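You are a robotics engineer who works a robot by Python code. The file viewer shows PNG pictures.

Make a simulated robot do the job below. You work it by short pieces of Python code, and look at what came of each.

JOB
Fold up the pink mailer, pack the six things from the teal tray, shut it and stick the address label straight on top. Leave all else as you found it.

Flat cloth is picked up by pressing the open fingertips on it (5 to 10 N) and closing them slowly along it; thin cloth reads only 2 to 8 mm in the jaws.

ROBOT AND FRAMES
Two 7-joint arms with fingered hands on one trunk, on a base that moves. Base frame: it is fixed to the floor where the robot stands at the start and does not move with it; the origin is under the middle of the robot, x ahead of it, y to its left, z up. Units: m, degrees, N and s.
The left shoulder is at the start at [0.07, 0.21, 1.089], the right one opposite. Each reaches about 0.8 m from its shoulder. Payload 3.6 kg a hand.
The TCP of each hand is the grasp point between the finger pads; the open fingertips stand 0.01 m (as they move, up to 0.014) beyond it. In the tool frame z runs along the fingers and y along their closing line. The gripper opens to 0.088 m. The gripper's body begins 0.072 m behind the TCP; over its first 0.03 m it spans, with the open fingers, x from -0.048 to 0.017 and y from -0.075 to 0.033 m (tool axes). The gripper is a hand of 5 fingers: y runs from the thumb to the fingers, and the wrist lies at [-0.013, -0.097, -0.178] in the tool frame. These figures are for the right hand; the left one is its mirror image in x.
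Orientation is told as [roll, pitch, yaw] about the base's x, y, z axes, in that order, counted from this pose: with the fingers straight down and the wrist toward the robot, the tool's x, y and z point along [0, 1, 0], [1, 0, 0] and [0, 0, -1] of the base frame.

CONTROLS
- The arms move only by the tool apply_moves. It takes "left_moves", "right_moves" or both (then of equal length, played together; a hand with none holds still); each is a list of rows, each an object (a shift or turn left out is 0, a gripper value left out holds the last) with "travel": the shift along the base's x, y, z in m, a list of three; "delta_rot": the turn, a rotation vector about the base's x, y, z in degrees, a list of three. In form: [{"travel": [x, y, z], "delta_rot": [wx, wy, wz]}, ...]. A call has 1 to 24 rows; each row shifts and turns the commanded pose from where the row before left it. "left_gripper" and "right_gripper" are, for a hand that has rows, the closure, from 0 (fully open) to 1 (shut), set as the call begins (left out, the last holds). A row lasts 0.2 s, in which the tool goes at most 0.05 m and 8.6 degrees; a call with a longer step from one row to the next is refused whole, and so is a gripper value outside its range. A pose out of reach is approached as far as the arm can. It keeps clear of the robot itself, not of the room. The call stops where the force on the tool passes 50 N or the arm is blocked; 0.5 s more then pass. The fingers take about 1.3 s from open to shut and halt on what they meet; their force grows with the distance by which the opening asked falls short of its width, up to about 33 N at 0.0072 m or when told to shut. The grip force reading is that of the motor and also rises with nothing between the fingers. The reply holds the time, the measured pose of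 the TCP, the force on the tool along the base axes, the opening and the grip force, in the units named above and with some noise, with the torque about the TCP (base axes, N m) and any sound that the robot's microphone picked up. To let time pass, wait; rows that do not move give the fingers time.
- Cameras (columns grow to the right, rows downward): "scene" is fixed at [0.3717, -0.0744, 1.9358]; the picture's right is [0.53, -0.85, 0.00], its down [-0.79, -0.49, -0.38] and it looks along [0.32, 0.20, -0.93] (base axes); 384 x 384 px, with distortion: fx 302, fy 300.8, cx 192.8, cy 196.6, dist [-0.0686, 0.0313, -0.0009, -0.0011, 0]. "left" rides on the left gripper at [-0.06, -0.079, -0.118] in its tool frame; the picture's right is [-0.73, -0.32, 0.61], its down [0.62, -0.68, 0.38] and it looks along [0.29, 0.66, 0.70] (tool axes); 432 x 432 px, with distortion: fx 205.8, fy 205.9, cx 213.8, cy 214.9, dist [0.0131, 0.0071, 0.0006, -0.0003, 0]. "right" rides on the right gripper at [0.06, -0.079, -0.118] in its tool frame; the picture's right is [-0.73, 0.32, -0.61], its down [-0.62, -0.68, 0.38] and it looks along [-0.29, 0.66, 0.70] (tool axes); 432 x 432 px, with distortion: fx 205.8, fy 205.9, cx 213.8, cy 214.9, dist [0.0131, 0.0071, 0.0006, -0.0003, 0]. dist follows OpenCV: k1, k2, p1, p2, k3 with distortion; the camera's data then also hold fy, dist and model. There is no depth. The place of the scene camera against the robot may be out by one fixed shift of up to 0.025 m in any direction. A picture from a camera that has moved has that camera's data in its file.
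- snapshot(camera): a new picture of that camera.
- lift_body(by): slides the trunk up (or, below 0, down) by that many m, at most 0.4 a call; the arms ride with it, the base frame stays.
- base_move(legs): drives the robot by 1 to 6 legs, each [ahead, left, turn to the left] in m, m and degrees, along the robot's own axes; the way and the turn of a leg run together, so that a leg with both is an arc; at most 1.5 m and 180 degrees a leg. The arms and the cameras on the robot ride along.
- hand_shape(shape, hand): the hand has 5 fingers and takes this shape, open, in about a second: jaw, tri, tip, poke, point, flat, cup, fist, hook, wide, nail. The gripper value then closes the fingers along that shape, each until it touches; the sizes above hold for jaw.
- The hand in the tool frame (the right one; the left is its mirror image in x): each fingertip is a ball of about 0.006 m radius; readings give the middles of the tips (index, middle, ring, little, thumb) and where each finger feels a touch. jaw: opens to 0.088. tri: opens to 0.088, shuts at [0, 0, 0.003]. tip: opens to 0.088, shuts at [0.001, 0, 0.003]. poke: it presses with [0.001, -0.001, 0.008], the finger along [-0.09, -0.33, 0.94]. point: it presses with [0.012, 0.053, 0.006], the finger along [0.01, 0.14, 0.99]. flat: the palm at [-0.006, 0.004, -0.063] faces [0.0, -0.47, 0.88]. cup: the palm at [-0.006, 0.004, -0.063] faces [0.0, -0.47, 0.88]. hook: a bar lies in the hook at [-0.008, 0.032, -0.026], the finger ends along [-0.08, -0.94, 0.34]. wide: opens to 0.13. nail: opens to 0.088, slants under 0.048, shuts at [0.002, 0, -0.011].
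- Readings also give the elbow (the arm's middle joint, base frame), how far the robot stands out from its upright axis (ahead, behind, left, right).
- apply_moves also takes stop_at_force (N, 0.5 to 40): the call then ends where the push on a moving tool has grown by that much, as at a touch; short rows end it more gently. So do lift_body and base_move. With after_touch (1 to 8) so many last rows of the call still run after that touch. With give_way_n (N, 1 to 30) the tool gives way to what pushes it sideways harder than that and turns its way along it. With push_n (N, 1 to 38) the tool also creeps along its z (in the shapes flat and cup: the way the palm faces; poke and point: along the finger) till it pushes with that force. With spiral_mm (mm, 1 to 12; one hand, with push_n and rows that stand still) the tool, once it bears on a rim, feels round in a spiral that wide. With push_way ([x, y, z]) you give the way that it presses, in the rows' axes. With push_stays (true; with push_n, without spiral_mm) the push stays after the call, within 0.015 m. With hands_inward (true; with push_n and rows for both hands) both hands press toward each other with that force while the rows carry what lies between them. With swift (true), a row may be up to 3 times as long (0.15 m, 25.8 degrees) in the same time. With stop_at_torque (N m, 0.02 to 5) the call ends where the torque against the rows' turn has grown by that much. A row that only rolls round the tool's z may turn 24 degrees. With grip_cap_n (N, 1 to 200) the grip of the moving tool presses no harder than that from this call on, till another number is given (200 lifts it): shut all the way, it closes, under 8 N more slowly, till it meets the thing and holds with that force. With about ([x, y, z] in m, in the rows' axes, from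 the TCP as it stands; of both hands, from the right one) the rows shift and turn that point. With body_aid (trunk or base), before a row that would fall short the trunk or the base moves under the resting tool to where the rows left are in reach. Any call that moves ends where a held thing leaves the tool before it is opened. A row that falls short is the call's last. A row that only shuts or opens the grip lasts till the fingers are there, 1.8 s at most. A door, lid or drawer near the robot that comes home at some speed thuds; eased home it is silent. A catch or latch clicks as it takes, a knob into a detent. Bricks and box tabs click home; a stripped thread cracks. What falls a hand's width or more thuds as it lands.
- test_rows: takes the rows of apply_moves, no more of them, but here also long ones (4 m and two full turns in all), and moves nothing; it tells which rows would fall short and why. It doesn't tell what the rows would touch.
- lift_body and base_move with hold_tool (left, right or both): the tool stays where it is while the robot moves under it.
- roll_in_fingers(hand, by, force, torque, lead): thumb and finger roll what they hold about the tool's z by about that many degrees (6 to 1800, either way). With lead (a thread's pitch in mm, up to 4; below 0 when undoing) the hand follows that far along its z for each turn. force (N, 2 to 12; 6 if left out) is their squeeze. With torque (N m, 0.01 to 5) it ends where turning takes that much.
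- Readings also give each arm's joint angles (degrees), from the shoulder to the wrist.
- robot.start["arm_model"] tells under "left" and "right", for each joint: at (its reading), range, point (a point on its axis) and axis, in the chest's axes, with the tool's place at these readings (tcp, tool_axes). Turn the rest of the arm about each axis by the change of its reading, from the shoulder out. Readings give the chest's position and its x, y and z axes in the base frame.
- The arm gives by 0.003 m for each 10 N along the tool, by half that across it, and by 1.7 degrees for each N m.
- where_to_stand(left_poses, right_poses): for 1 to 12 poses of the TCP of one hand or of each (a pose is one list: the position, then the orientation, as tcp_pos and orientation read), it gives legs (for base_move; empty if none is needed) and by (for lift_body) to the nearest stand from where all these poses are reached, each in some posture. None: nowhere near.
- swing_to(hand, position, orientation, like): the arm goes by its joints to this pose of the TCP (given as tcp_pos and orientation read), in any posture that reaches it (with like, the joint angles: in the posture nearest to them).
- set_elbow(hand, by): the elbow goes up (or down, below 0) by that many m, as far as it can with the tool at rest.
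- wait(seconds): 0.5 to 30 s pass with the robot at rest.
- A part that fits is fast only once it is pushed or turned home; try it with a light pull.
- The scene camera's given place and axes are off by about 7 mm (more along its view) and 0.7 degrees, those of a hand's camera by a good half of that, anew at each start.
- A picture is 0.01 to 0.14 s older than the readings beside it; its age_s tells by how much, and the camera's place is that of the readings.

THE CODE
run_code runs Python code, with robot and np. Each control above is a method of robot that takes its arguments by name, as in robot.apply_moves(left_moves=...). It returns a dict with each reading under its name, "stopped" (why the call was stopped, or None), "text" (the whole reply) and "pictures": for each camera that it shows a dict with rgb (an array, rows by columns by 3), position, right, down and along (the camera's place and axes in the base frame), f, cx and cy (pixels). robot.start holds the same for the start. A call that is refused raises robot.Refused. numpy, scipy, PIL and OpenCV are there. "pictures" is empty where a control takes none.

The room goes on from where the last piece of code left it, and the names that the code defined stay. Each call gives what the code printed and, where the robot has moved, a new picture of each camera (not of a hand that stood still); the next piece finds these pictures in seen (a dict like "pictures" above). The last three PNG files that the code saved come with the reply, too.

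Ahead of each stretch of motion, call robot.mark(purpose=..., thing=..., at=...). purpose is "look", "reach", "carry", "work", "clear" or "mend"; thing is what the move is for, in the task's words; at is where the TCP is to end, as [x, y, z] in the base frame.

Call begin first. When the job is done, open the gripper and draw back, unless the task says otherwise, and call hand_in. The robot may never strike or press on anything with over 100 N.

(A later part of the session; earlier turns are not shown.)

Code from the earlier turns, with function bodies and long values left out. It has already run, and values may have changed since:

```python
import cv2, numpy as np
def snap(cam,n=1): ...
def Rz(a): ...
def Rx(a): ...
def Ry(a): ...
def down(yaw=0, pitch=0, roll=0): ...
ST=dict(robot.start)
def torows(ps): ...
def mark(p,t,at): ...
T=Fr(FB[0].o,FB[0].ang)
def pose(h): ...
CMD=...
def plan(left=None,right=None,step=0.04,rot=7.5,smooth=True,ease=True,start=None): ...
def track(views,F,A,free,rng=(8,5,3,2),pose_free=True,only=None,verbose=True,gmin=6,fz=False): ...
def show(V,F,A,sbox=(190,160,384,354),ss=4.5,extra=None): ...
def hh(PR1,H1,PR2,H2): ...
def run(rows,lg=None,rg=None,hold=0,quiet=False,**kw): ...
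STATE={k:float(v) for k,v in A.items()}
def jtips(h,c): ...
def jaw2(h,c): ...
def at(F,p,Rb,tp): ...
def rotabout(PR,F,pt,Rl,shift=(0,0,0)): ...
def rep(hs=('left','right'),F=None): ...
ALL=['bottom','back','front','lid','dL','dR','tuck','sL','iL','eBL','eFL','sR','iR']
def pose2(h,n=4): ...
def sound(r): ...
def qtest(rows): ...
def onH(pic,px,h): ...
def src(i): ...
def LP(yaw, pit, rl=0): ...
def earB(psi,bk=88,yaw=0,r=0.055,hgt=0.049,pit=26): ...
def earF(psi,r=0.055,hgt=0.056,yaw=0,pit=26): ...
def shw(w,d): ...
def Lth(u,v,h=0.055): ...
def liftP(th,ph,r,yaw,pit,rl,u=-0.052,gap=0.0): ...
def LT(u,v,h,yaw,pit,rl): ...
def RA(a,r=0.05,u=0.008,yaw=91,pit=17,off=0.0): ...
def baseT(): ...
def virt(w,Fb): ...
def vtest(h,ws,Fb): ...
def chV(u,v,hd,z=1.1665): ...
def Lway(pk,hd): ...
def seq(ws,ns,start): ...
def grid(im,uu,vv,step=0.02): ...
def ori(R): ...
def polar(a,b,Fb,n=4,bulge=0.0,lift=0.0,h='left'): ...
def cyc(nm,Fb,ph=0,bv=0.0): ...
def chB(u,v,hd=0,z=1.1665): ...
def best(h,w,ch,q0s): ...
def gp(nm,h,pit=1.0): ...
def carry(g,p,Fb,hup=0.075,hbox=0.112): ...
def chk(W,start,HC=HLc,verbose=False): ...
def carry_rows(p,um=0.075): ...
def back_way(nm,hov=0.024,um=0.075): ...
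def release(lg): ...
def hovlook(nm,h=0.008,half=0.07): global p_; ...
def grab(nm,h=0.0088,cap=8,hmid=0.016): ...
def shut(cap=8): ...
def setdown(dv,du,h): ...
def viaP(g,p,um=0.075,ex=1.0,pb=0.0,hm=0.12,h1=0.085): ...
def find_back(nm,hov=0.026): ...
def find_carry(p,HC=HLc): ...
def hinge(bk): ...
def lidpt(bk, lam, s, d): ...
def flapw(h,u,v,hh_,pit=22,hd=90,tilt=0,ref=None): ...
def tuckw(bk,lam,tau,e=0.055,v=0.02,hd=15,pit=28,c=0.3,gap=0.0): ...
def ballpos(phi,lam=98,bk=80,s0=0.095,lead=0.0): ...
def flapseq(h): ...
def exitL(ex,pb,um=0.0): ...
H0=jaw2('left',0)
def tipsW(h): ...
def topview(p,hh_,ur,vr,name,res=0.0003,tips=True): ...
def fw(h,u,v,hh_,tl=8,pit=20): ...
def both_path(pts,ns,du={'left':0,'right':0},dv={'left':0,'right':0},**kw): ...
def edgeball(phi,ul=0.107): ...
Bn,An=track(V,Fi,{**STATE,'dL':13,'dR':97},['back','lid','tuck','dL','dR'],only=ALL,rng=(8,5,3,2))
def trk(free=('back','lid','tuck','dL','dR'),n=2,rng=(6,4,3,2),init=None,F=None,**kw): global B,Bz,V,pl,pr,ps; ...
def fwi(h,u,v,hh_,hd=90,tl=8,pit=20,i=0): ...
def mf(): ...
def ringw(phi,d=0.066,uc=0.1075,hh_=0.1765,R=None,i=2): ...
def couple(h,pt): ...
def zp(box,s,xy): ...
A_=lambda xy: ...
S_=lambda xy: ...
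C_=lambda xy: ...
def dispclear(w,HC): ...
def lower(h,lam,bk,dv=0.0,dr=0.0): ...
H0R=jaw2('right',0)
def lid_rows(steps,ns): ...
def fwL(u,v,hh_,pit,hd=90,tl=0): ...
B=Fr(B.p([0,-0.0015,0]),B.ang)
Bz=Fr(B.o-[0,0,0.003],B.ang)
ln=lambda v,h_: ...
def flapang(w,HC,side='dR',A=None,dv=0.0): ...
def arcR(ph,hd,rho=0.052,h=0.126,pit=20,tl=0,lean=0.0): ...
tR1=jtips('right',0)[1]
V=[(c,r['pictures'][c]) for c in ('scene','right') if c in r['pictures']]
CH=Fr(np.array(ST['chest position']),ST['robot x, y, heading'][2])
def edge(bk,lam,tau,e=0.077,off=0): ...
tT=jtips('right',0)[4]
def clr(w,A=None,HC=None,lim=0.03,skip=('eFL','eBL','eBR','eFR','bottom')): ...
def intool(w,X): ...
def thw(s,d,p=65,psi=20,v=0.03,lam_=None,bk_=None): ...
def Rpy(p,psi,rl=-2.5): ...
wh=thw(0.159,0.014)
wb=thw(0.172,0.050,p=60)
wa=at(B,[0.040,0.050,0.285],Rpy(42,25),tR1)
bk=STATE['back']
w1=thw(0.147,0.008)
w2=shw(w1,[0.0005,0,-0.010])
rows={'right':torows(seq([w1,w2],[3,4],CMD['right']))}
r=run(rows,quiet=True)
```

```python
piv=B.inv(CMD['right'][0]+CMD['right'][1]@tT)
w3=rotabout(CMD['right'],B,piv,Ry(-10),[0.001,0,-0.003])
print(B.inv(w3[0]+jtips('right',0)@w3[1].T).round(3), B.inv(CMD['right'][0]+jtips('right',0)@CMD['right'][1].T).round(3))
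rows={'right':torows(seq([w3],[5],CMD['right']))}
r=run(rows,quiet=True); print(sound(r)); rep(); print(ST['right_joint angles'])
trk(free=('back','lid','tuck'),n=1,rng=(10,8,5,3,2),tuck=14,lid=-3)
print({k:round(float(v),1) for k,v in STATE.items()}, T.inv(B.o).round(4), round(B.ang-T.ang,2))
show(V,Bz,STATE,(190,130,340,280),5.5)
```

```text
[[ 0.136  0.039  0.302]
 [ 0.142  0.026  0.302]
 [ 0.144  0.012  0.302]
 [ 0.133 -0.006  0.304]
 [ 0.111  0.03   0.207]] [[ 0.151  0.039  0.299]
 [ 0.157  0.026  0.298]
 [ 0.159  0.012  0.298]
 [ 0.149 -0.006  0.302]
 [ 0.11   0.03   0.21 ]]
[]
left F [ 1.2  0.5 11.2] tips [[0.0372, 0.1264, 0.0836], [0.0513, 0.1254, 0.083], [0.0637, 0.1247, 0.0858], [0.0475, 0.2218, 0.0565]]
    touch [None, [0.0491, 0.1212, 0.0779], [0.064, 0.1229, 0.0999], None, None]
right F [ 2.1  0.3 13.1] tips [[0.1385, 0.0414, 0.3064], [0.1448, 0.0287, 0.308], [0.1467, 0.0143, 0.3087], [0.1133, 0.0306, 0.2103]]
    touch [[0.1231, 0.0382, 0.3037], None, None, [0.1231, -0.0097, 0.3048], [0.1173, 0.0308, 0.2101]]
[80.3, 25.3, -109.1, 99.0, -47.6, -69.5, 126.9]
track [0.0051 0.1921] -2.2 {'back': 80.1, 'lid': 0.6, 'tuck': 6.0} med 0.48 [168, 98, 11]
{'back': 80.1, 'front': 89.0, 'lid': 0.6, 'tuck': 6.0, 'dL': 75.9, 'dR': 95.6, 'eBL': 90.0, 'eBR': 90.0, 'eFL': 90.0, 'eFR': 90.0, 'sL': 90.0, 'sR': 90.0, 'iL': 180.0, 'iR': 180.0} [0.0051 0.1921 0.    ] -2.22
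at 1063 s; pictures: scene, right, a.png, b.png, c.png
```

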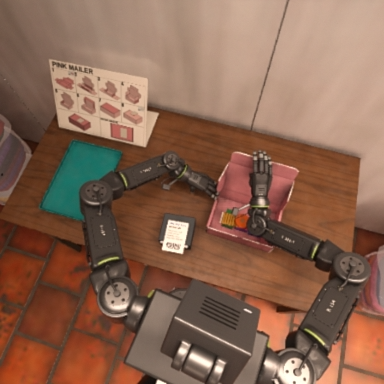

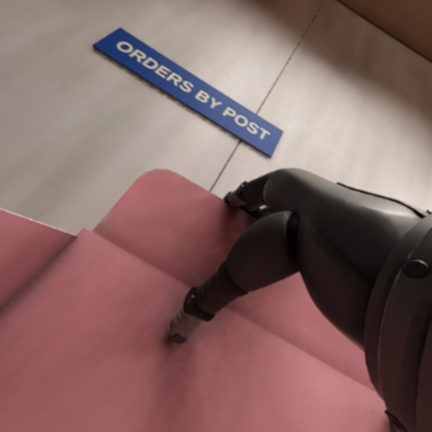

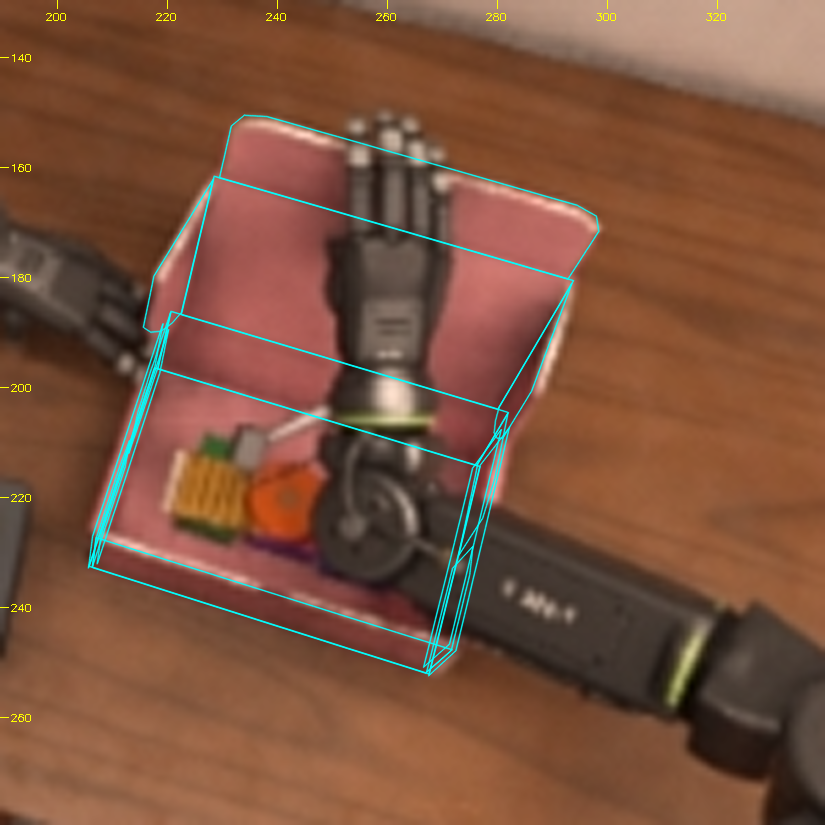

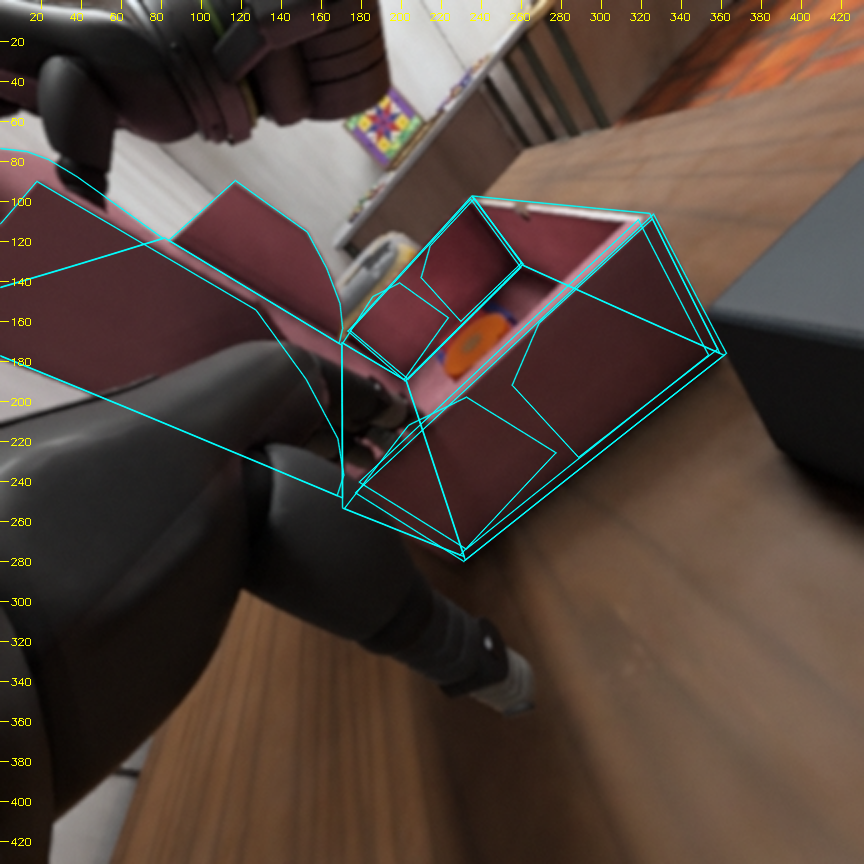

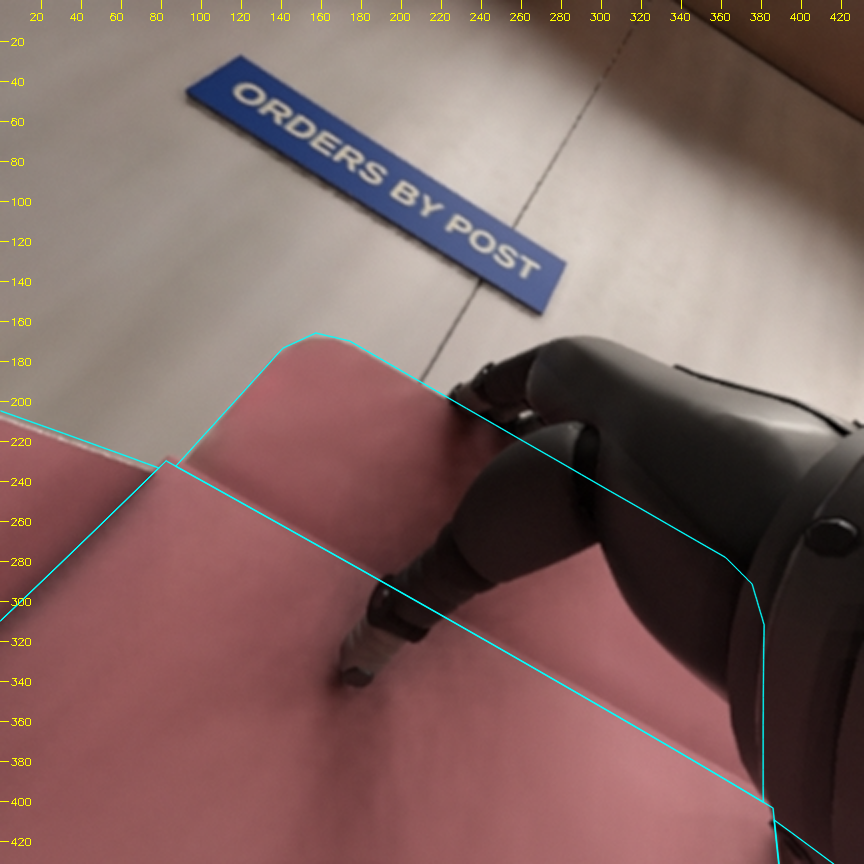

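```python
bk=80.0
wact=pose('right'); Eloc=intool(wact,[0.1235,0.020,0.3045]); print(Eloc.round(4), B.inv(wact[0])-B.inv(CMD['right'][0]))
print((B.R.T@CMD['right'][1]).round(3),'\n',Rpy(75,20).round(3))
def tuckfr(lam,tau):
    cr=lidpt(bk,lam,0.159,0); a=np.radians(lam-tau); return cr,np.array([-np.cos(a),np.sin(a)]),np.array([np.sin(a),np.cos(a)])
W=[];S_=[];eh=None
for lam_,tau,p,psi,pre in[(98.5,22,74,20,0.003),(97.5,38,72,21,0.002),(95.5,54,69,23,0.001),(92,70,66,25,0),(88,84,63,27,0),(84,97,60,29,0)]:
    cr,d,n=tuckfr(lam_,tau); E=cr+0.0755*d; R=Rpy(p,psi)
    w=at(B,[E[0],0.020,E[1]-pre],R,Eloc); t=B.inv(w[0]+jtips('right',0)[:4]@w[1].T)[:,[0,2]]
    e_=(t-cr)@d; n_=(t-cr)@n; i=2
    if n_[i]<0.0075:
        if eh is None: eh=e_[i]
        tgt=cr+eh*d+0.0075*n; dl=tgt-t[i]; w=shw(w,[dl[0],0,dl[1]])
    W.append(w); A={**STATE,'back':bk,'lid':180-bk-lam_,'tuck':tau}
    print(lam_,tau,e_.round(3),n_.round(3),B.inv(w[0]+tR1@w[1].T).round(3),clr(w,A,lim=0.015),hh(w,H0R,CMD['left'],H0)[0])
rows=plan(right=W,step=0.012,rot=5); print(len(rows['right']),qtest(rows))
```

```text
[-0.0103  0.0408 -0.0175] [0.0025 0.0022 0.0057]
[[-0.327  0.259  0.909]
 [ 0.944  0.042  0.328]
 [ 0.047  0.965 -0.258]] 
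 [[-0.33   0.259  0.908]
 [ 0.943  0.042  0.331]
 [ 0.047  0.965 -0.258]]
98.5 22 [0.072 0.071 0.071 0.075] [0.015 0.02  0.022 0.012] [0.121 0.028 0.304] {'tuck/rest': (-5.8, 'f3')} 127
97.5 38 [0.069 0.065 0.064 0.071] [0.013 0.018 0.02  0.012] [0.097 0.029 0.297] {'tuck/rest': (-4.5, 'f3')} 118
95.5 54 [0.066 0.061 0.058 0.067] [0.01  0.014 0.015 0.011] [0.073 0.029 0.282] {'tuck/rest': (-3.7, 'f3')} 110
92 70 [0.064 0.057 0.054 0.063] [0.007 0.008 0.009 0.008] [0.05  0.03  0.261] {'tuck/rest': (-3.3, 'f3m')} 108
88 84 [0.063 0.056 0.052 0.061] [0.002 0.001 0.    0.002] [0.034 0.03  0.244] {'tuck/rest': (0.0, 'f2')} 111
84 97 [0.063 0.057 0.053 0.06 ] [-0.002 -0.006 -0.008 -0.003] [0.021 0.031 0.228] {'tuck/rest': (-0.0, 'f2')} 113
14 every row is in reach
at 1063 s; pictures: scene
```

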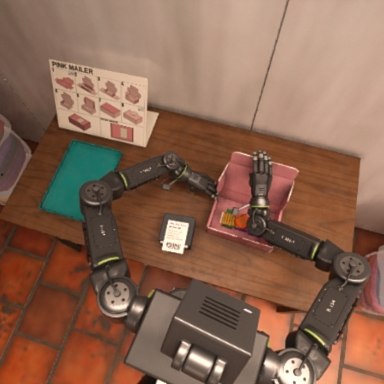

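```python
rows=plan(right=W[:4],step=0.012,rot=5)
mark('work','tuck flap of the pink mailer',W[-1][0])
r=run(rows,hold=2,quiet=True); print(sound(r)); rep(); mf(); print(ST['right_joint angles'])
trk(free=('back','lid','tuck','dL','dR'),n=1,rng=(12,8,5,3,2),tuck=70,lid=8)
print({k:round(float(v),1) for k,v in STATE.items()}, T.inv(B.o).round(4), round(B.ang-T.ang,2))
show(V,Bz,STATE,(190,130,340,280),5.5)
```

```text
[]
left F [ 0.5  0.3 11.2] tips [[0.0369, 0.1259, 0.0838], [0.051, 0.1249, 0.0832], [0.0634, 0.1241, 0.0861], [0.0473, 0.2213, 0.0567]]
    touch [None, [0.0494, 0.1216, 0.0785], None, None, None]
right F [-0.5 -1.4  3.1] tips [[0.0433, 0.0434, 0.2558], [0.0512, 0.0296, 0.2614], [0.0541, 0.0153, 0.2612], [0.0059, 0.0324, 0.1719]]
    touch [[0.0416, 0.0431, 0.2502], None, None, [0.0299, -0.009, 0.2543], None]
left mean F [ 0.95  0.65 10.61]
right mean F [-0.17 -1.48  3.48]
[63.0, 34.3, -98.4, 118.7, -50.5, -67.9, 113.5]
track [0.0062 0.1923] -2.1 {'back': 84.9, 'lid': 0.8, 'tuck': 78.8, 'dL': 85.0, 'dR': 93.9} med 0.32 [158, 101, 15]
{'back': 84.9, 'front': 89.0, 'lid': 0.8, 'tuck': 78.8, 'dL': 85.0, 'dR': 93.9, 'eBL': 90.0, 'eBR': 90.0, 'eFL': 90.0, 'eFR': 90.0, 'sL': 90.0, 'sR': 90.0, 'iL': 180.0, 'iR': 180.0} [0.0062 0.1923 0.    ] -2.09
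at 1066 s; pictures: scene, right, a.png, b.png, c.png
```

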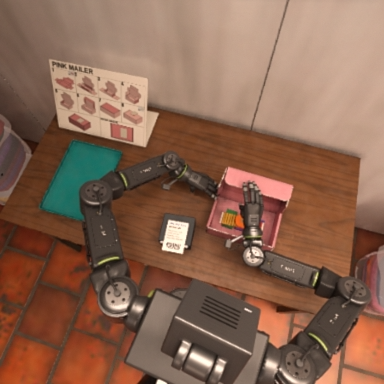

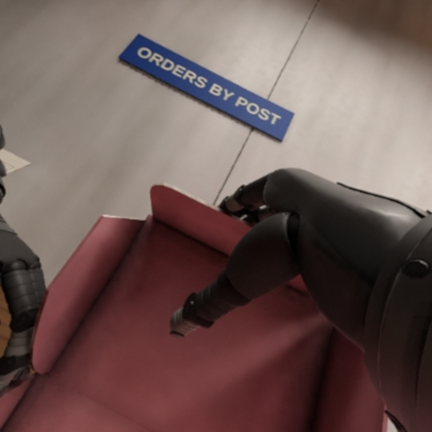

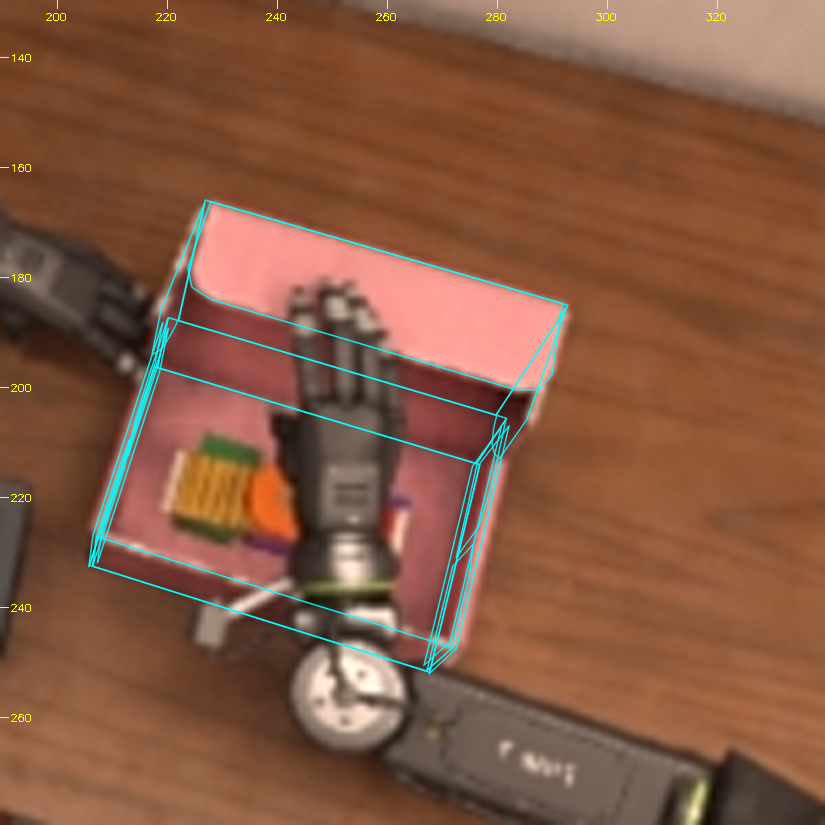

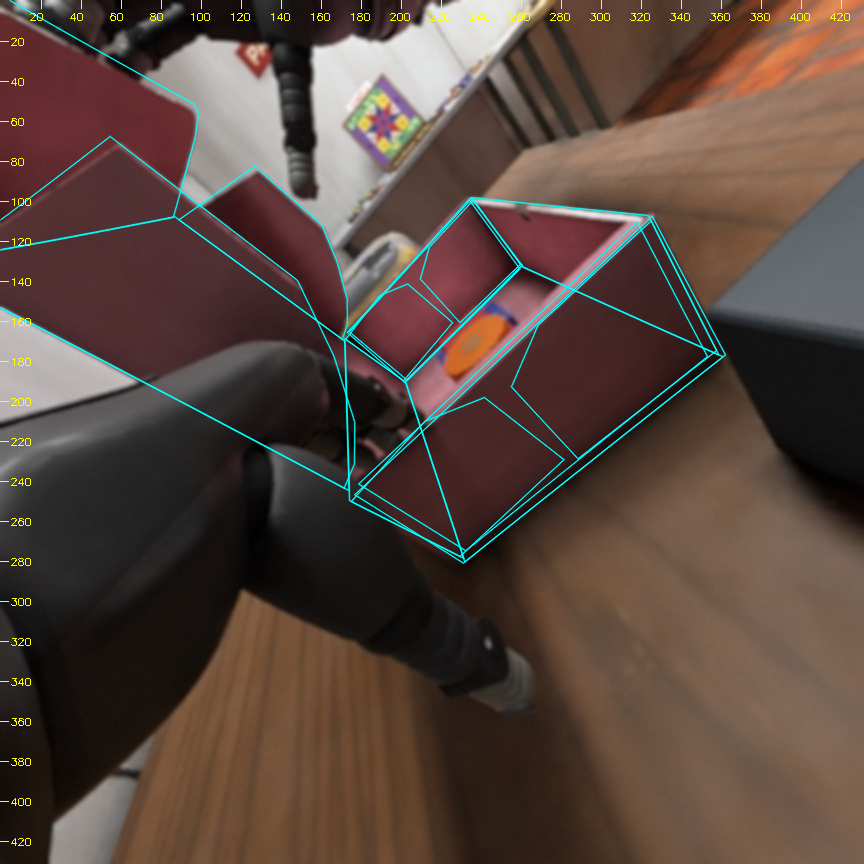

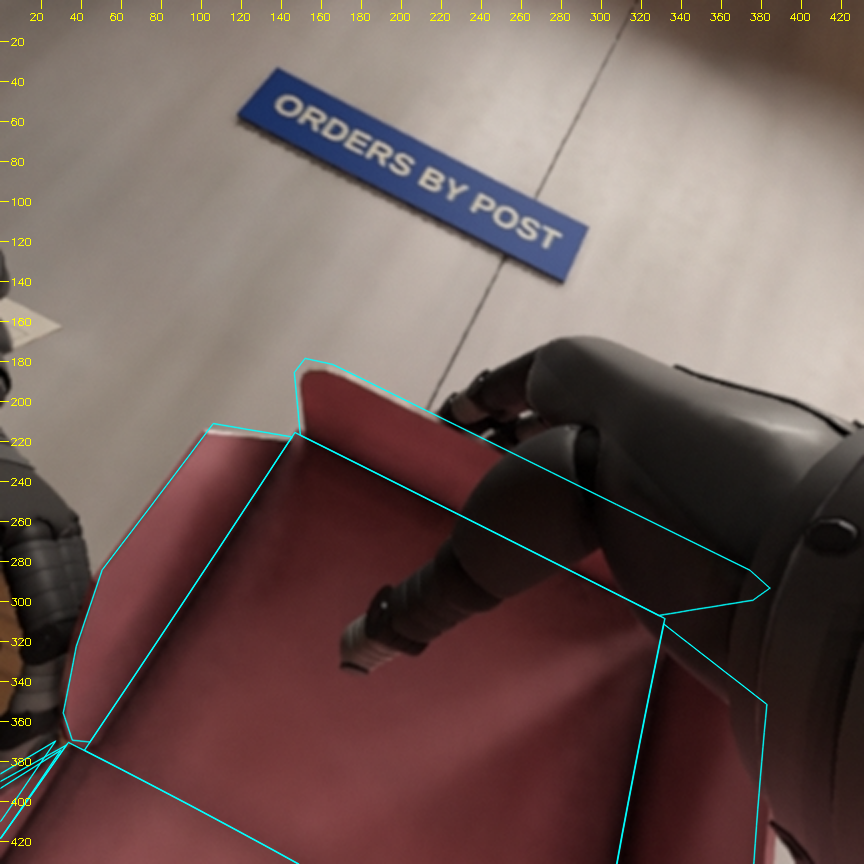

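```python
def tuckfr(bk,lam,tau):
    cr=lidpt(bk,lam,0.159,0); a=np.radians(lam-tau); return cr,np.array([-np.cos(a),np.sin(a)]),np.array([np.sin(a),np.cos(a)])
bk=STATE['back']; lam=180-bk-STATE['lid']; cr,d,n=tuckfr(bk,lam,STATE['tuck'])
print(np.array(ST['right_fingertips']).round(4))
tl=np.array(ST['right_fingertips'])[0]; t=B.inv(CMD['right'][0]+CMD['right'][1]@tl); e0=(t[[0,2]]-cr)@d; n0=(t[[0,2]]-cr)@n; print(t,e0,n0)
W=[]
for bk_,lam_,tau,p,psi in[(87,87,86,63,27),(88,79,92,59,30),(89,70,95,54,34)]:
    cr,d,n=tuckfr(bk_,lam_,tau); E=cr+(e0-0.002)*d+0.005*n; w=at(B,[E[0],t[1],E[1]],Rpy(p,psi),tl); W.append(w)
    A={**STATE,'back':bk_,'lid':180-bk_-lam_,'tuck':tau}
    print(E.round(3),clr(w,A,lim=0.02),hh(w,H0R,CMD['left'],H0)[0],best('right',w,CH,[np.array(ST['right_joint angles'])]))
rows=plan(right=W,step=0.012,rot=5); print(len(rows['right']),qtest(rows))
```

```text
[[ 0.0058  0.0423  0.0041]
 [-0.0092  0.0501  0.003 ]
 [-0.0234  0.0505 -0.0002]
 [-0.0345  0.0401 -0.0132]
 [-0.0007 -0.0499  0.0011]]
[0.0411 0.0432 0.2556] 0.06264645732551263 0.006270473187692861
[0.016 0.239] {'tuck/rest': (1.5, 'f2')} 115 ([32, 34, -68, 122, -54, -48, 97], 0.34)
[-0.007  0.222] {'tuck/rest': (-3.4, 'f2')} 125 ([30, 36, -70, 126, -52, -48, 98], 0.325)
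[-0.029  0.203] {'tuck/rest': (-5.7, 'f2')} 134 ([27, 39, -70, 128, -50, -46, 100], 0.313)
9 every row is in reach
at 1066 s; pictures: scene
```

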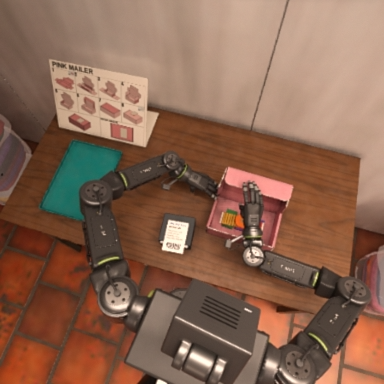

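```python
W=[]
for bk_,lam_,tau,p,psi in[(87,87,86,63,27),(88,79,90,59,30),(89,69,91,54,34)]:
    cr,d,n=tuckfr(bk_,lam_,tau); E=cr+(e0-0.002)*d+0.005*n; w=at(B,[E[0],t[1],E[1]],Rpy(p,psi),tl); W.append(w)
rows=plan(right=W,step=0.012,rot=5)
mark('work','tuck flap and lid of the pink mailer',W[-1][0])
r=run(rows,hold=2,quiet=True); print(sound(r)); rep(); mf(); print(ST['right_joint angles']); print(np.array(ST['right_fingertips']).round(4))
trk(free=('back','lid','tuck','dL','dR'),n=1,rng=(12,8,5,3,2),tuck=97,lid=20,back=88)
print({k:round(float(v),1) for k,v in STATE.items()}, T.inv(B.o).round(4), round(B.ang-T.ang,2))
show(V,Bz,STATE,(190,130,340,280),5.5)
```

```text
[]
left F [ 1.2  1.9 11.9] tips [[0.036, 0.1257, 0.084], [0.0501, 0.1247, 0.0835], [0.0625, 0.1239, 0.0863], [0.0467, 0.2211, 0.0569]]
    touch [None, [0.048, 0.1211, 0.0767], None, None, None]
right F [-0.6 -1.6  4.9] tips [[-0.0298, 0.0431, 0.212], [-0.0216, 0.0316, 0.2088], [-0.0163, 0.0187, 0.2072], [-0.0862, 0.0342, 0.1302]]
    touch [None, None, [-0.0147, 0.0184, 0.2034], [-0.0255, 0.0013, 0.1974], None]
left mean F [ 1.07  1.33 11.33]
right mean F [-0.93 -1.62  4.2 ]
[56.1, 40.6, -102.0, 129.8, -50.9, -65.8, 117.4]
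[[ 0.0052  0.0484  0.002 ]
 [-0.0092  0.0501  0.003 ]
 [-0.0229  0.0514  0.0006]
 [-0.0356  0.0401 -0.0124]
 [-0.0001 -0.0513  0.0006]]
track [0.0055 0.1917] -2.0 {'back': 85.3, 'lid': 26.6, 'tuck': 91.3, 'dL': 86.5, 'dR': 89.7} med 0.42 [110, 58, 66]
{'back': 85.3, 'front': 89.0, 'lid': 26.6, 'tuck': 91.3, 'dL': 86.5, 'dR': 89.7, 'eBL': 90.0, 'eBR': 90.0, 'eFL': 90.0, 'eFR': 90.0, 'sL': 90.0, 'sR': 90.0, 'iL': 180.0, 'iR': 180.0} [0.0055 0.1917 0.    ] -2.02
at 1069 s; pictures: scene, right, a.png, b.png, c.png
```

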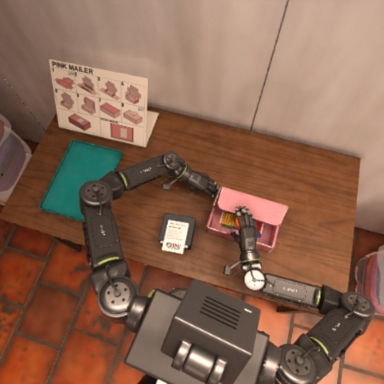

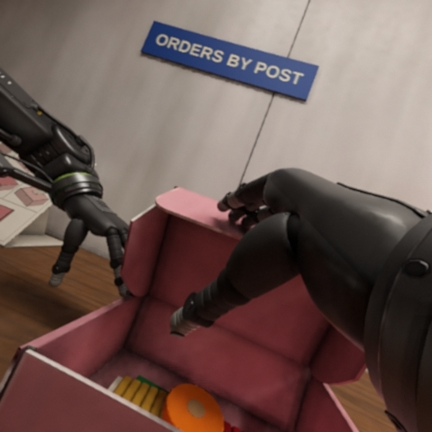

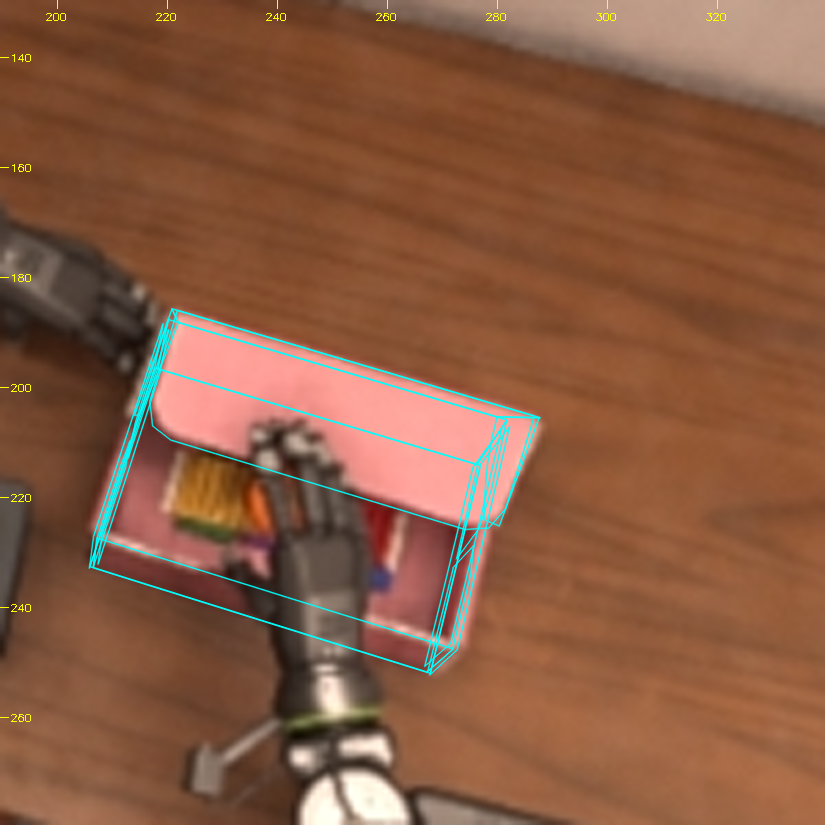

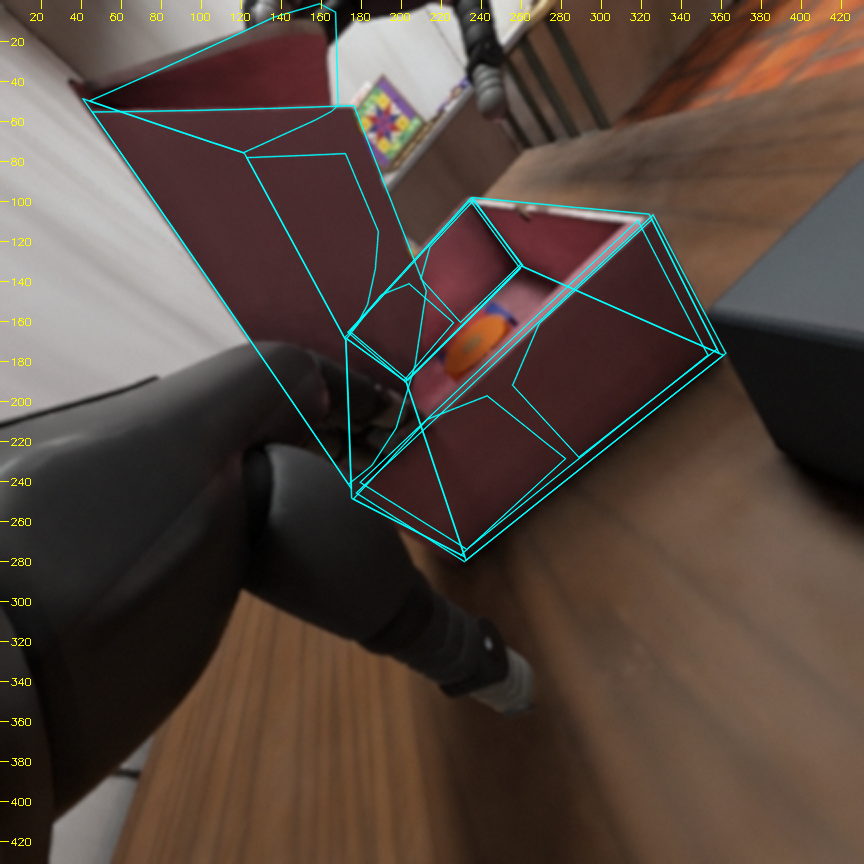

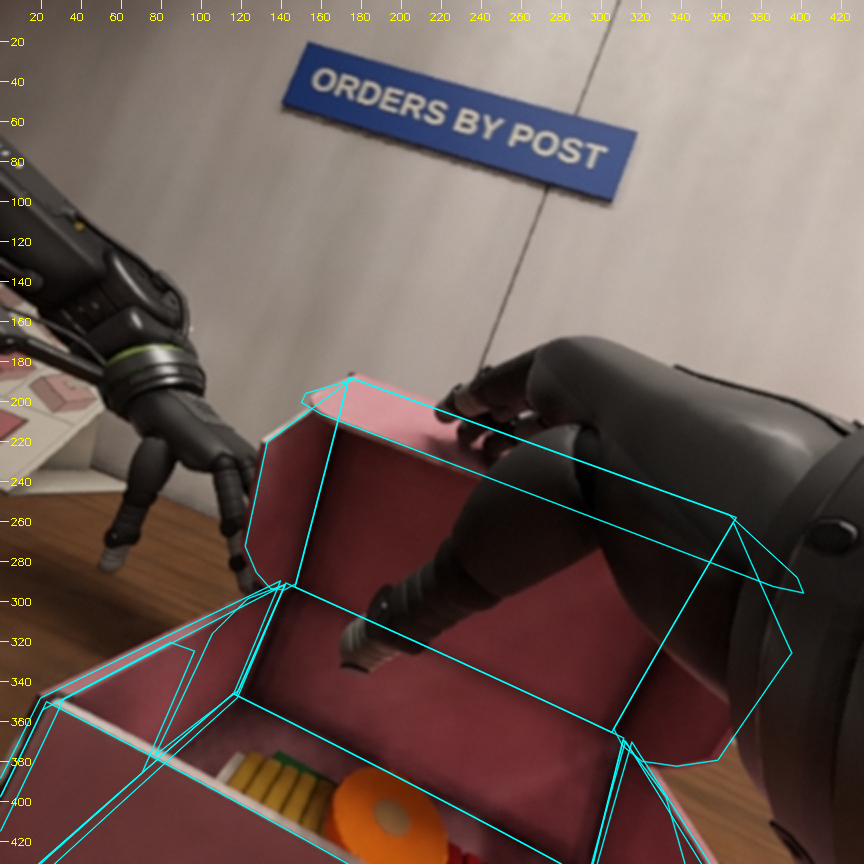

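```python
H3R=jaw2('right',0.3); tT3=jtips('right',0.3)[4]; tM3=jtips('right',0.3)[1]
def Rph(p,psi,hd): return Rz(hd)@Ry(-p)@Rx(psi)@down(0,0)
def thT(bk,lam,tau,R,e=0.05,v=0.03,gap=0.0,t=None):
    cr,d,n=tuckfr(bk,lam,tau); P=cr+e*d+(0.008+gap)*n; return at(B,[P[0],v,P[1]],R,tT3 if t is None else t)
q0=np.array(ST['right_joint angles'])
SS=[(82,82,48),(85,65,88),(85,45,98),(85,28,104),(85,21,104)]
for p,psi,hd in[(20,0,30),(20,15,15),(20,25,0),(20,20,20),(25,25,10),(15,15,25),(25,10,30)]:
    R=Rph(p,psi,hd); print((p,psi,hd))
    for s_ in SS:
        w=thT(*s_,R); A={**STATE,'back':s_[0],'lid':180-s_[0]-s_[1],'tuck':s_[2]}
        c_=clr(w,A,H3R,lim=0.03)
        print('   ',s_,best('right',w,CH,[q0]),c_.get('lid/rest'),hh(w,H3R,CMD['left'],H0)[0])
```

```text
(20, 0, 30)
    (82, 82, 48) ([97, 30, -93, 108, 48, -52, 62], 0.4) None 158
    (85, 65, 88) ([92, 32, -98, 122, 33, -57, 76], 0.342) (7.2, 'f0') 113
    (85, 45, 98) ([81, 33, -99, 126, 20, -62, 79], 0.322) (-0.4, 'f0') 87
    (85, 28, 104) ([66, 34, -93, 125, 11, -63, 73], 0.329) (-6.3, 'f1') 73
    (85, 21, 104) ([59, 34, -89, 123, 8, -62, 69], 0.335) (-6.7, 'f0') 71
(20, 15, 15)
    (82, 82, 48) ([93, 33, -90, 109, 45, -52, 77], 0.394) None 162
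    (85, 65, 88) ([87, 36, -94, 123, 30, -58, 89], 0.337) (13.3, 'f0') 123
    (85, 45, 98) ([73, 37, -92, 127, 17, -62, 90], 0.319) (5.9, 'f0') 97
    (85, 28, 104) ([57, 37, -85, 125, 8, -61, 83], 0.327) (-5.6, 'f1') 83
    (85, 21, 104) ([51, 36, -82, 124, 5, -60, 80], 0.334) (-7.0, 'f0') 80
(20, 25, 0)
    (82, 82, 48) ([92, 34, -91, 113, 36, -57, 98], 0.379) None 162
    (85, 65, 88) ([84, 37, -94, 126, 22, -65, 106], 0.325) (15.7, 'f3') 136
    (85, 45, 98) ([64, 37, -86, 129, 9, -69, 100], 0.309) (5.4, 'f2') 111
    (85, 28, 104) ([39, 35, -70, 127, -1, -66, 86], 0.32) (-6.4, 'f1') 98
    (85, 21, 104) ([32, 33, -66, 125, -4, -63, 82], 0.328) (-6.2, 'f3') 95
(20, 20, 20)
    (82, 82, 48) ([87, 35, -83, 107, 52, -46, 66], 0.403) None 162
    (85, 65, 88) ([79, 39, -86, 121, 35, -49, 78], 0.346) (11.8, 'f0') 120
    (85, 45, 98) ([67, 40, -85, 125, 22, -51, 81], 0.327) (4.5, 'f0') 94
    (85, 28, 104) ([55, 40, -83, 123, 13, -49, 79], 0.335) (-6.7, 'f1') 80
    (85, 21, 104) ([51, 40, -82, 122, 10, -47, 78], 0.342) (-6.5, 'f0') 77
(25, 25, 10)
    (82, 82, 48) ([83, 36, -82, 113, 35, -49, 83], 0.38) None 162
    (85, 65, 88) ([72, 40, -83, 125, 19, -55, 91], 0.327) (17.4, 'f1') 133
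    (85, 45, 98) ([56, 40, -78, 129, 8, -56, 88], 0.312) (9.8, 'f1') 105
    (85, 28, 104) ([43, 39, -74, 126, -1, -52, 84], 0.324) (-2.7, 'f2') 91
    (85, 21, 104) ([39, 39, -73, 124, -4, -50, 84], 0.332) (-6.0, 'f2') 87
(15, 15, 25)
    (82, 82, 48) ([91, 32, -85, 103, 62, -48, 56], 0.419) None 158
    (85, 65, 88) ([85, 37, -90, 118, 45, -50, 71], 0.36) (7.2, 'f0') 112
    (85, 45, 98) ([75, 38, -90, 123, 32, -52, 76], 0.338) (-0.6, 'f0') 86
    (85, 28, 104) ([64, 38, -88, 121, 23, -51, 74], 0.343) (-6.5, 'f1') 73
    (85, 21, 104) ([60, 37, -87, 120, 20, -50, 73], 0.35) (-6.6, 'f3') 71
(25, 10, 30)
    (82, 82, 48) ([87, 34, -84, 109, 48, -44, 58], 0.396) None 162
    (85, 65, 88) ([79, 39, -87, 122, 30, -48, 71], 0.339) (12.4, 'f0') 120
    (85, 45, 98) ([67, 40, -86, 127, 18, -51, 73], 0.321) (2.7, 'f0') 93
    (85, 28, 104) ([56, 39, -84, 125, 9, -48, 70], 0.33) (-4.7, 'f0') 78
    (85, 21, 104) ([52, 39, -83, 123, 6, -47, 70], 0.337) (-5.6, 'f0') 74
at 1069 s; pictures: none, as the robot has not moved
```

```python
RT=Rph(27,22,12)
w1=at(B,[-0.002,0.033,0.255],Rph(50,32,2),tR1); w2=at(B,[0.018,0.040,0.310],Rph(39,27,7),tR1); w3=at(B,[-0.020,0.03,0.296],RT,tT)
W=[w1,w2,w3]
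for w in W: print(B.inv(w[0]+jtips('right',0)[[1,4]]@w[1].T).round(3).tolist(),[clr(w,{**STATE,'back':b_,'lid':180-b_-l_,'tuck':t_},lim=0.02) for b_,l_,t_ in[(82,82,48),(80,92,40)]])
rows=plan(right=W,step=0.028,rot=6); print(len(rows['right']),qtest(rows))
mark('reach','tuck flap and lid of the pink mailer',w3[0])
r=run(rows,quiet=True); print(sound(r)); rep(); print(ST['right_joint angles'])
trk(free=('back','lid','tuck','dL','dR'),n=2,rng=(16,12,8,5,3,2),tuck=50,lid=14,back=82,dL=80,dR=92)
print({k:round(float(v),1) for k,v in STATE.items()}, T.inv(B.o).round(4), round(B.ang-T.ang,2))
show(V,Bz,STATE,(190,130,340,280),5.5)
```

```text
[[-0.002, 0.033, 0.255], [-0.071, 0.037, 0.183]] [{'tuck/rest': (12.0, 'f1')}, {}]
[[0.018, 0.04, 0.31], [-0.064, 0.037, 0.252]] [{}, {}]
[[0.071, 0.042, 0.337], [-0.02, 0.03, 0.296]] [{}, {}]
8 every row is in reach
[]
left F [ 0.5  0.9 10.9] tips [[0.0368, 0.1263, 0.0837], [0.0508, 0.1253, 0.0831], [0.0633, 0.1245, 0.0859], [0.0477, 0.2217, 0.0565]]
    touch [None, [0.05, 0.1218, 0.0777], None, None, None]
right F [ 0.4 -0.8 -0.2] tips [[0.0685, 0.0519, 0.3436], [0.0755, 0.0401, 0.3388], [0.0797, 0.0268, 0.3365], [-0.0158, 0.0292, 0.2977]]
    touch [None, None, None, None, None]
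[95.8, 38.7, -89.2, 122.7, 35.5, -54.2, 91.8]
track [0.005  0.1903] -1.5 {'back': 85.9, 'lid': 11.4, 'tuck': 50.0, 'dL': 88.5, 'dR': 87.0} med 0.44 [151, 87, 53]
{'back': 85.9, 'front': 89.0, 'lid': 11.4, 'tuck': 50.0, 'dL': 88.5, 'dR': 87.0, 'eBL': 90.0, 'eBR': 90.0, 'eFL': 90.0, 'eFR': 90.0, 'sL': 90.0, 'sR': 90.0, 'iL': 180.0, 'iR': 180.0} [0.005  0.1903 0.    ] -1.53
at 1071 s; pictures: scene, right, a.png, b.png, c.png
```

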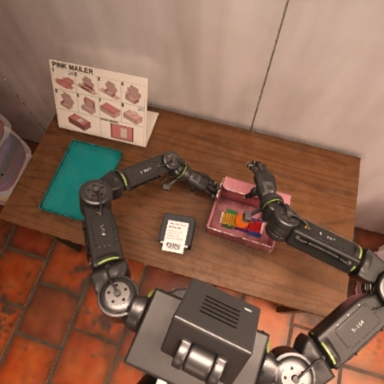

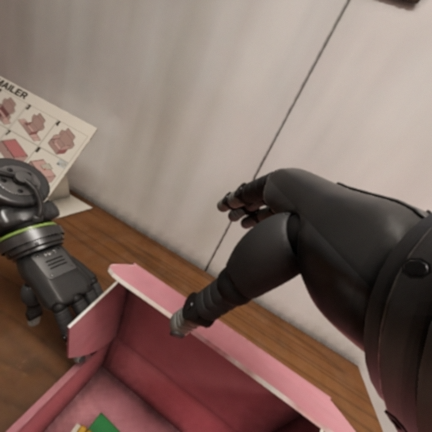

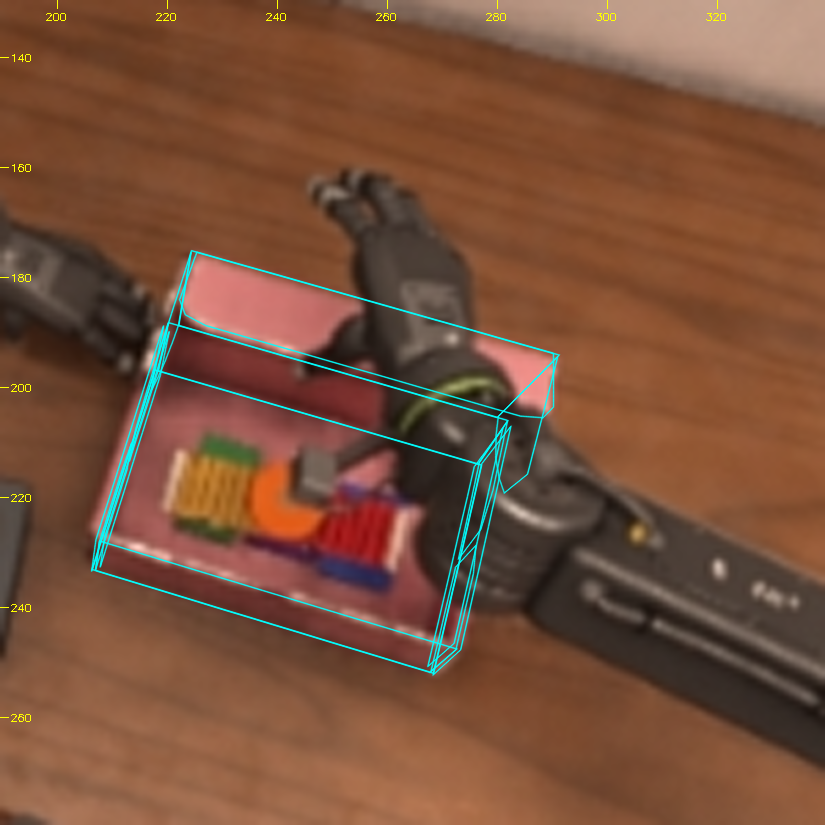

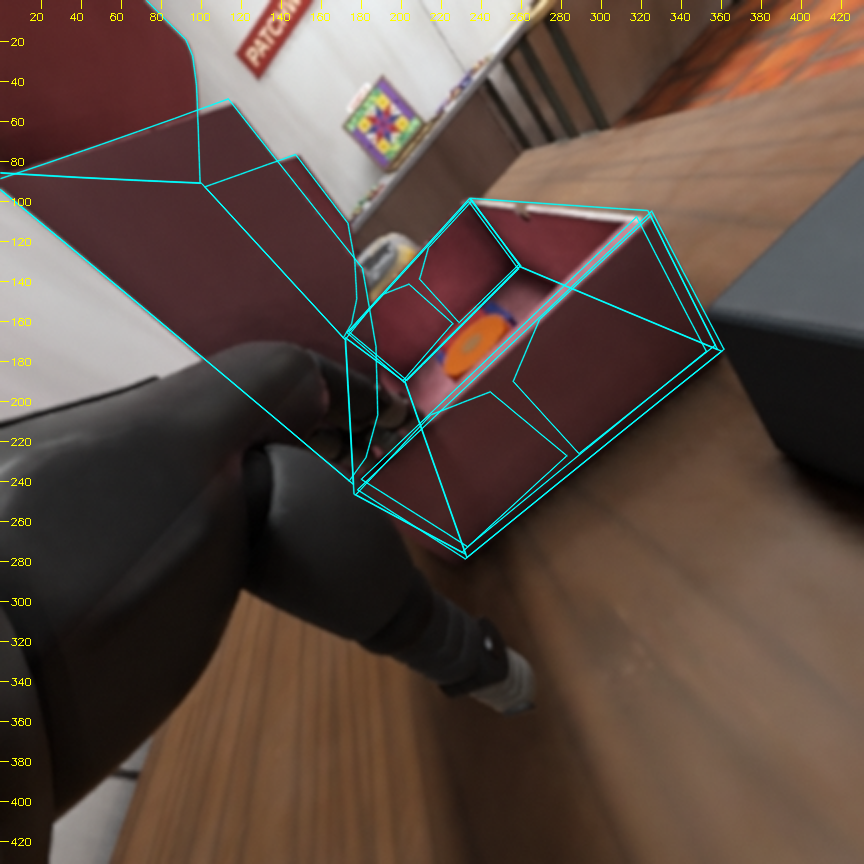

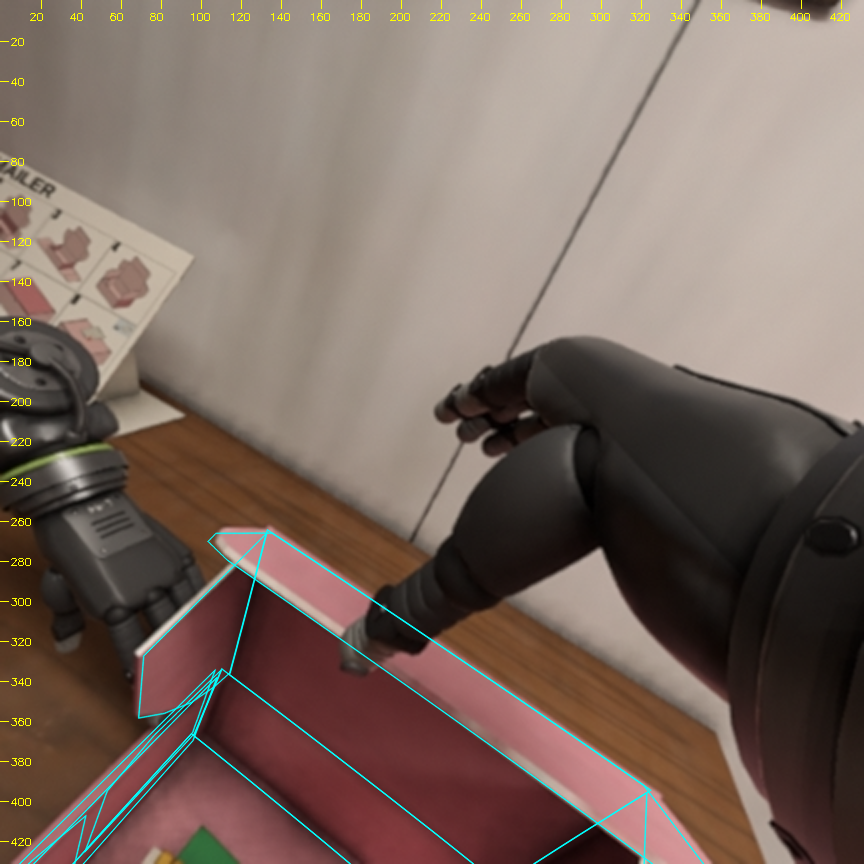

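```python
CMD['right']=pose2('right',2)
def eroll(lam,tau,e0=0.059): return e0-0.0065*np.radians(34-(lam-tau))
def wT(bk,lam,tau,gap=0,R=None,v=0.035,de=0): return thT(bk,lam,tau,RT if R is None else R,eroll(lam,tau)+de,v,gap)
W=[wT(86,83,49,0.012),wT(86,82.5,55),wT(86,81,70),wT(86,74,86),wT(86,62,93),wT(86,52,96)]
for w in W: print(B.inv(w[0]+jtips('right',0.3)[[1,4]]@w[1].T).round(3).tolist())
rows=plan(right=W,step=0.012,rot=5); print(len(rows['right']),qtest(rows))
mark('work','lid of the pink mailer',W[-1][0])
r=run(rows,rg=0.3,hold=2,quiet=True); print(sound(r)); rep(); mf(); print(ST['right_joint angles']); print(np.array(ST['right_fingertips']).round(4))
trk(free=('back','lid','tuck','dL','dR'),n=1,rng=(10,8,5,3,2),tuck=96,lid=42,back=86,dL=88,dR=90)
print({k:round(float(v),1) for k,v in STATE.items()}, T.inv(B.o).round(4), round(B.ang-T.ang,2))
show(V,Bz,STATE,(190,140,340,290),5.5)
```

```text
[[0.097, 0.041, 0.311], [0.029, 0.035, 0.282]]
[[0.086, 0.041, 0.295], [0.017, 0.035, 0.266]]
[[0.076, 0.041, 0.279], [0.008, 0.035, 0.25]]
[[0.056, 0.041, 0.253], [-0.012, 0.035, 0.224]]
[[0.031, 0.041, 0.224], [-0.037, 0.035, 0.195]]
[[0.015, 0.041, 0.2], [-0.053, 0.035, 0.171]]
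17 every row is in reach
[]
left F [-0.7  1.  11. ] tips [[0.0365, 0.1274, 0.0831], [0.0506, 0.1262, 0.0825], [0.063, 0.1253, 0.0853], [0.0481, 0.2227, 0.0562]]
    touch [None, [0.0486, 0.1238, 0.0767], None, None, None]
right F [-0.4 -1.1  2.7] tips [[0.0041, 0.0544, 0.2023], [0.008, 0.0418, 0.1966], [0.0097, 0.0286, 0.1947], [-0.0592, 0.0358, 0.167]]
    touch [[0.0015, 0.0546, 0.1995], [0.0042, 0.0423, 0.1951], [0.0064, 0.0293, 0.1919], None, [-0.059, 0.0348, 0.1605]]
left mean F [ 0.26  0.7  10.44]
right mean F [-1.14 -0.48  2.98]
[75.0, 40.1, -95.6, 130.3, 5.9, -57.3, 100.9]
[[ 0.0042  0.0362  0.003 ]
 [-0.0101  0.0346  0.0032]
 [-0.0228  0.0327 -0.0006]
 [-0.0345  0.032  -0.0102]
 [-0.0008 -0.0385  0.0029]]
track [0.0049 0.1902] -1.8 {'back': 86.0, 'lid': 38.5, 'tuck': 93.1, 'dL': 92.4, 'dR': 90.8} med 0.31 [127, 58, 39]
{'back': 86.0, 'front': 89.0, 'lid': 38.5, 'tuck': 93.1, 'dL': 92.4, 'dR': 90.8, 'eBL': 90.0, 'eBR': 90.0, 'eFL': 90.0, 'eFR': 90.0, 'sL': 90.0, 'sR': 90.0, 'iL': 180.0, 'iR': 180.0} [0.0049 0.1902 0.    ] -1.79
at 1076 s; pictures: scene, right, a.png, b.png, c.png
```

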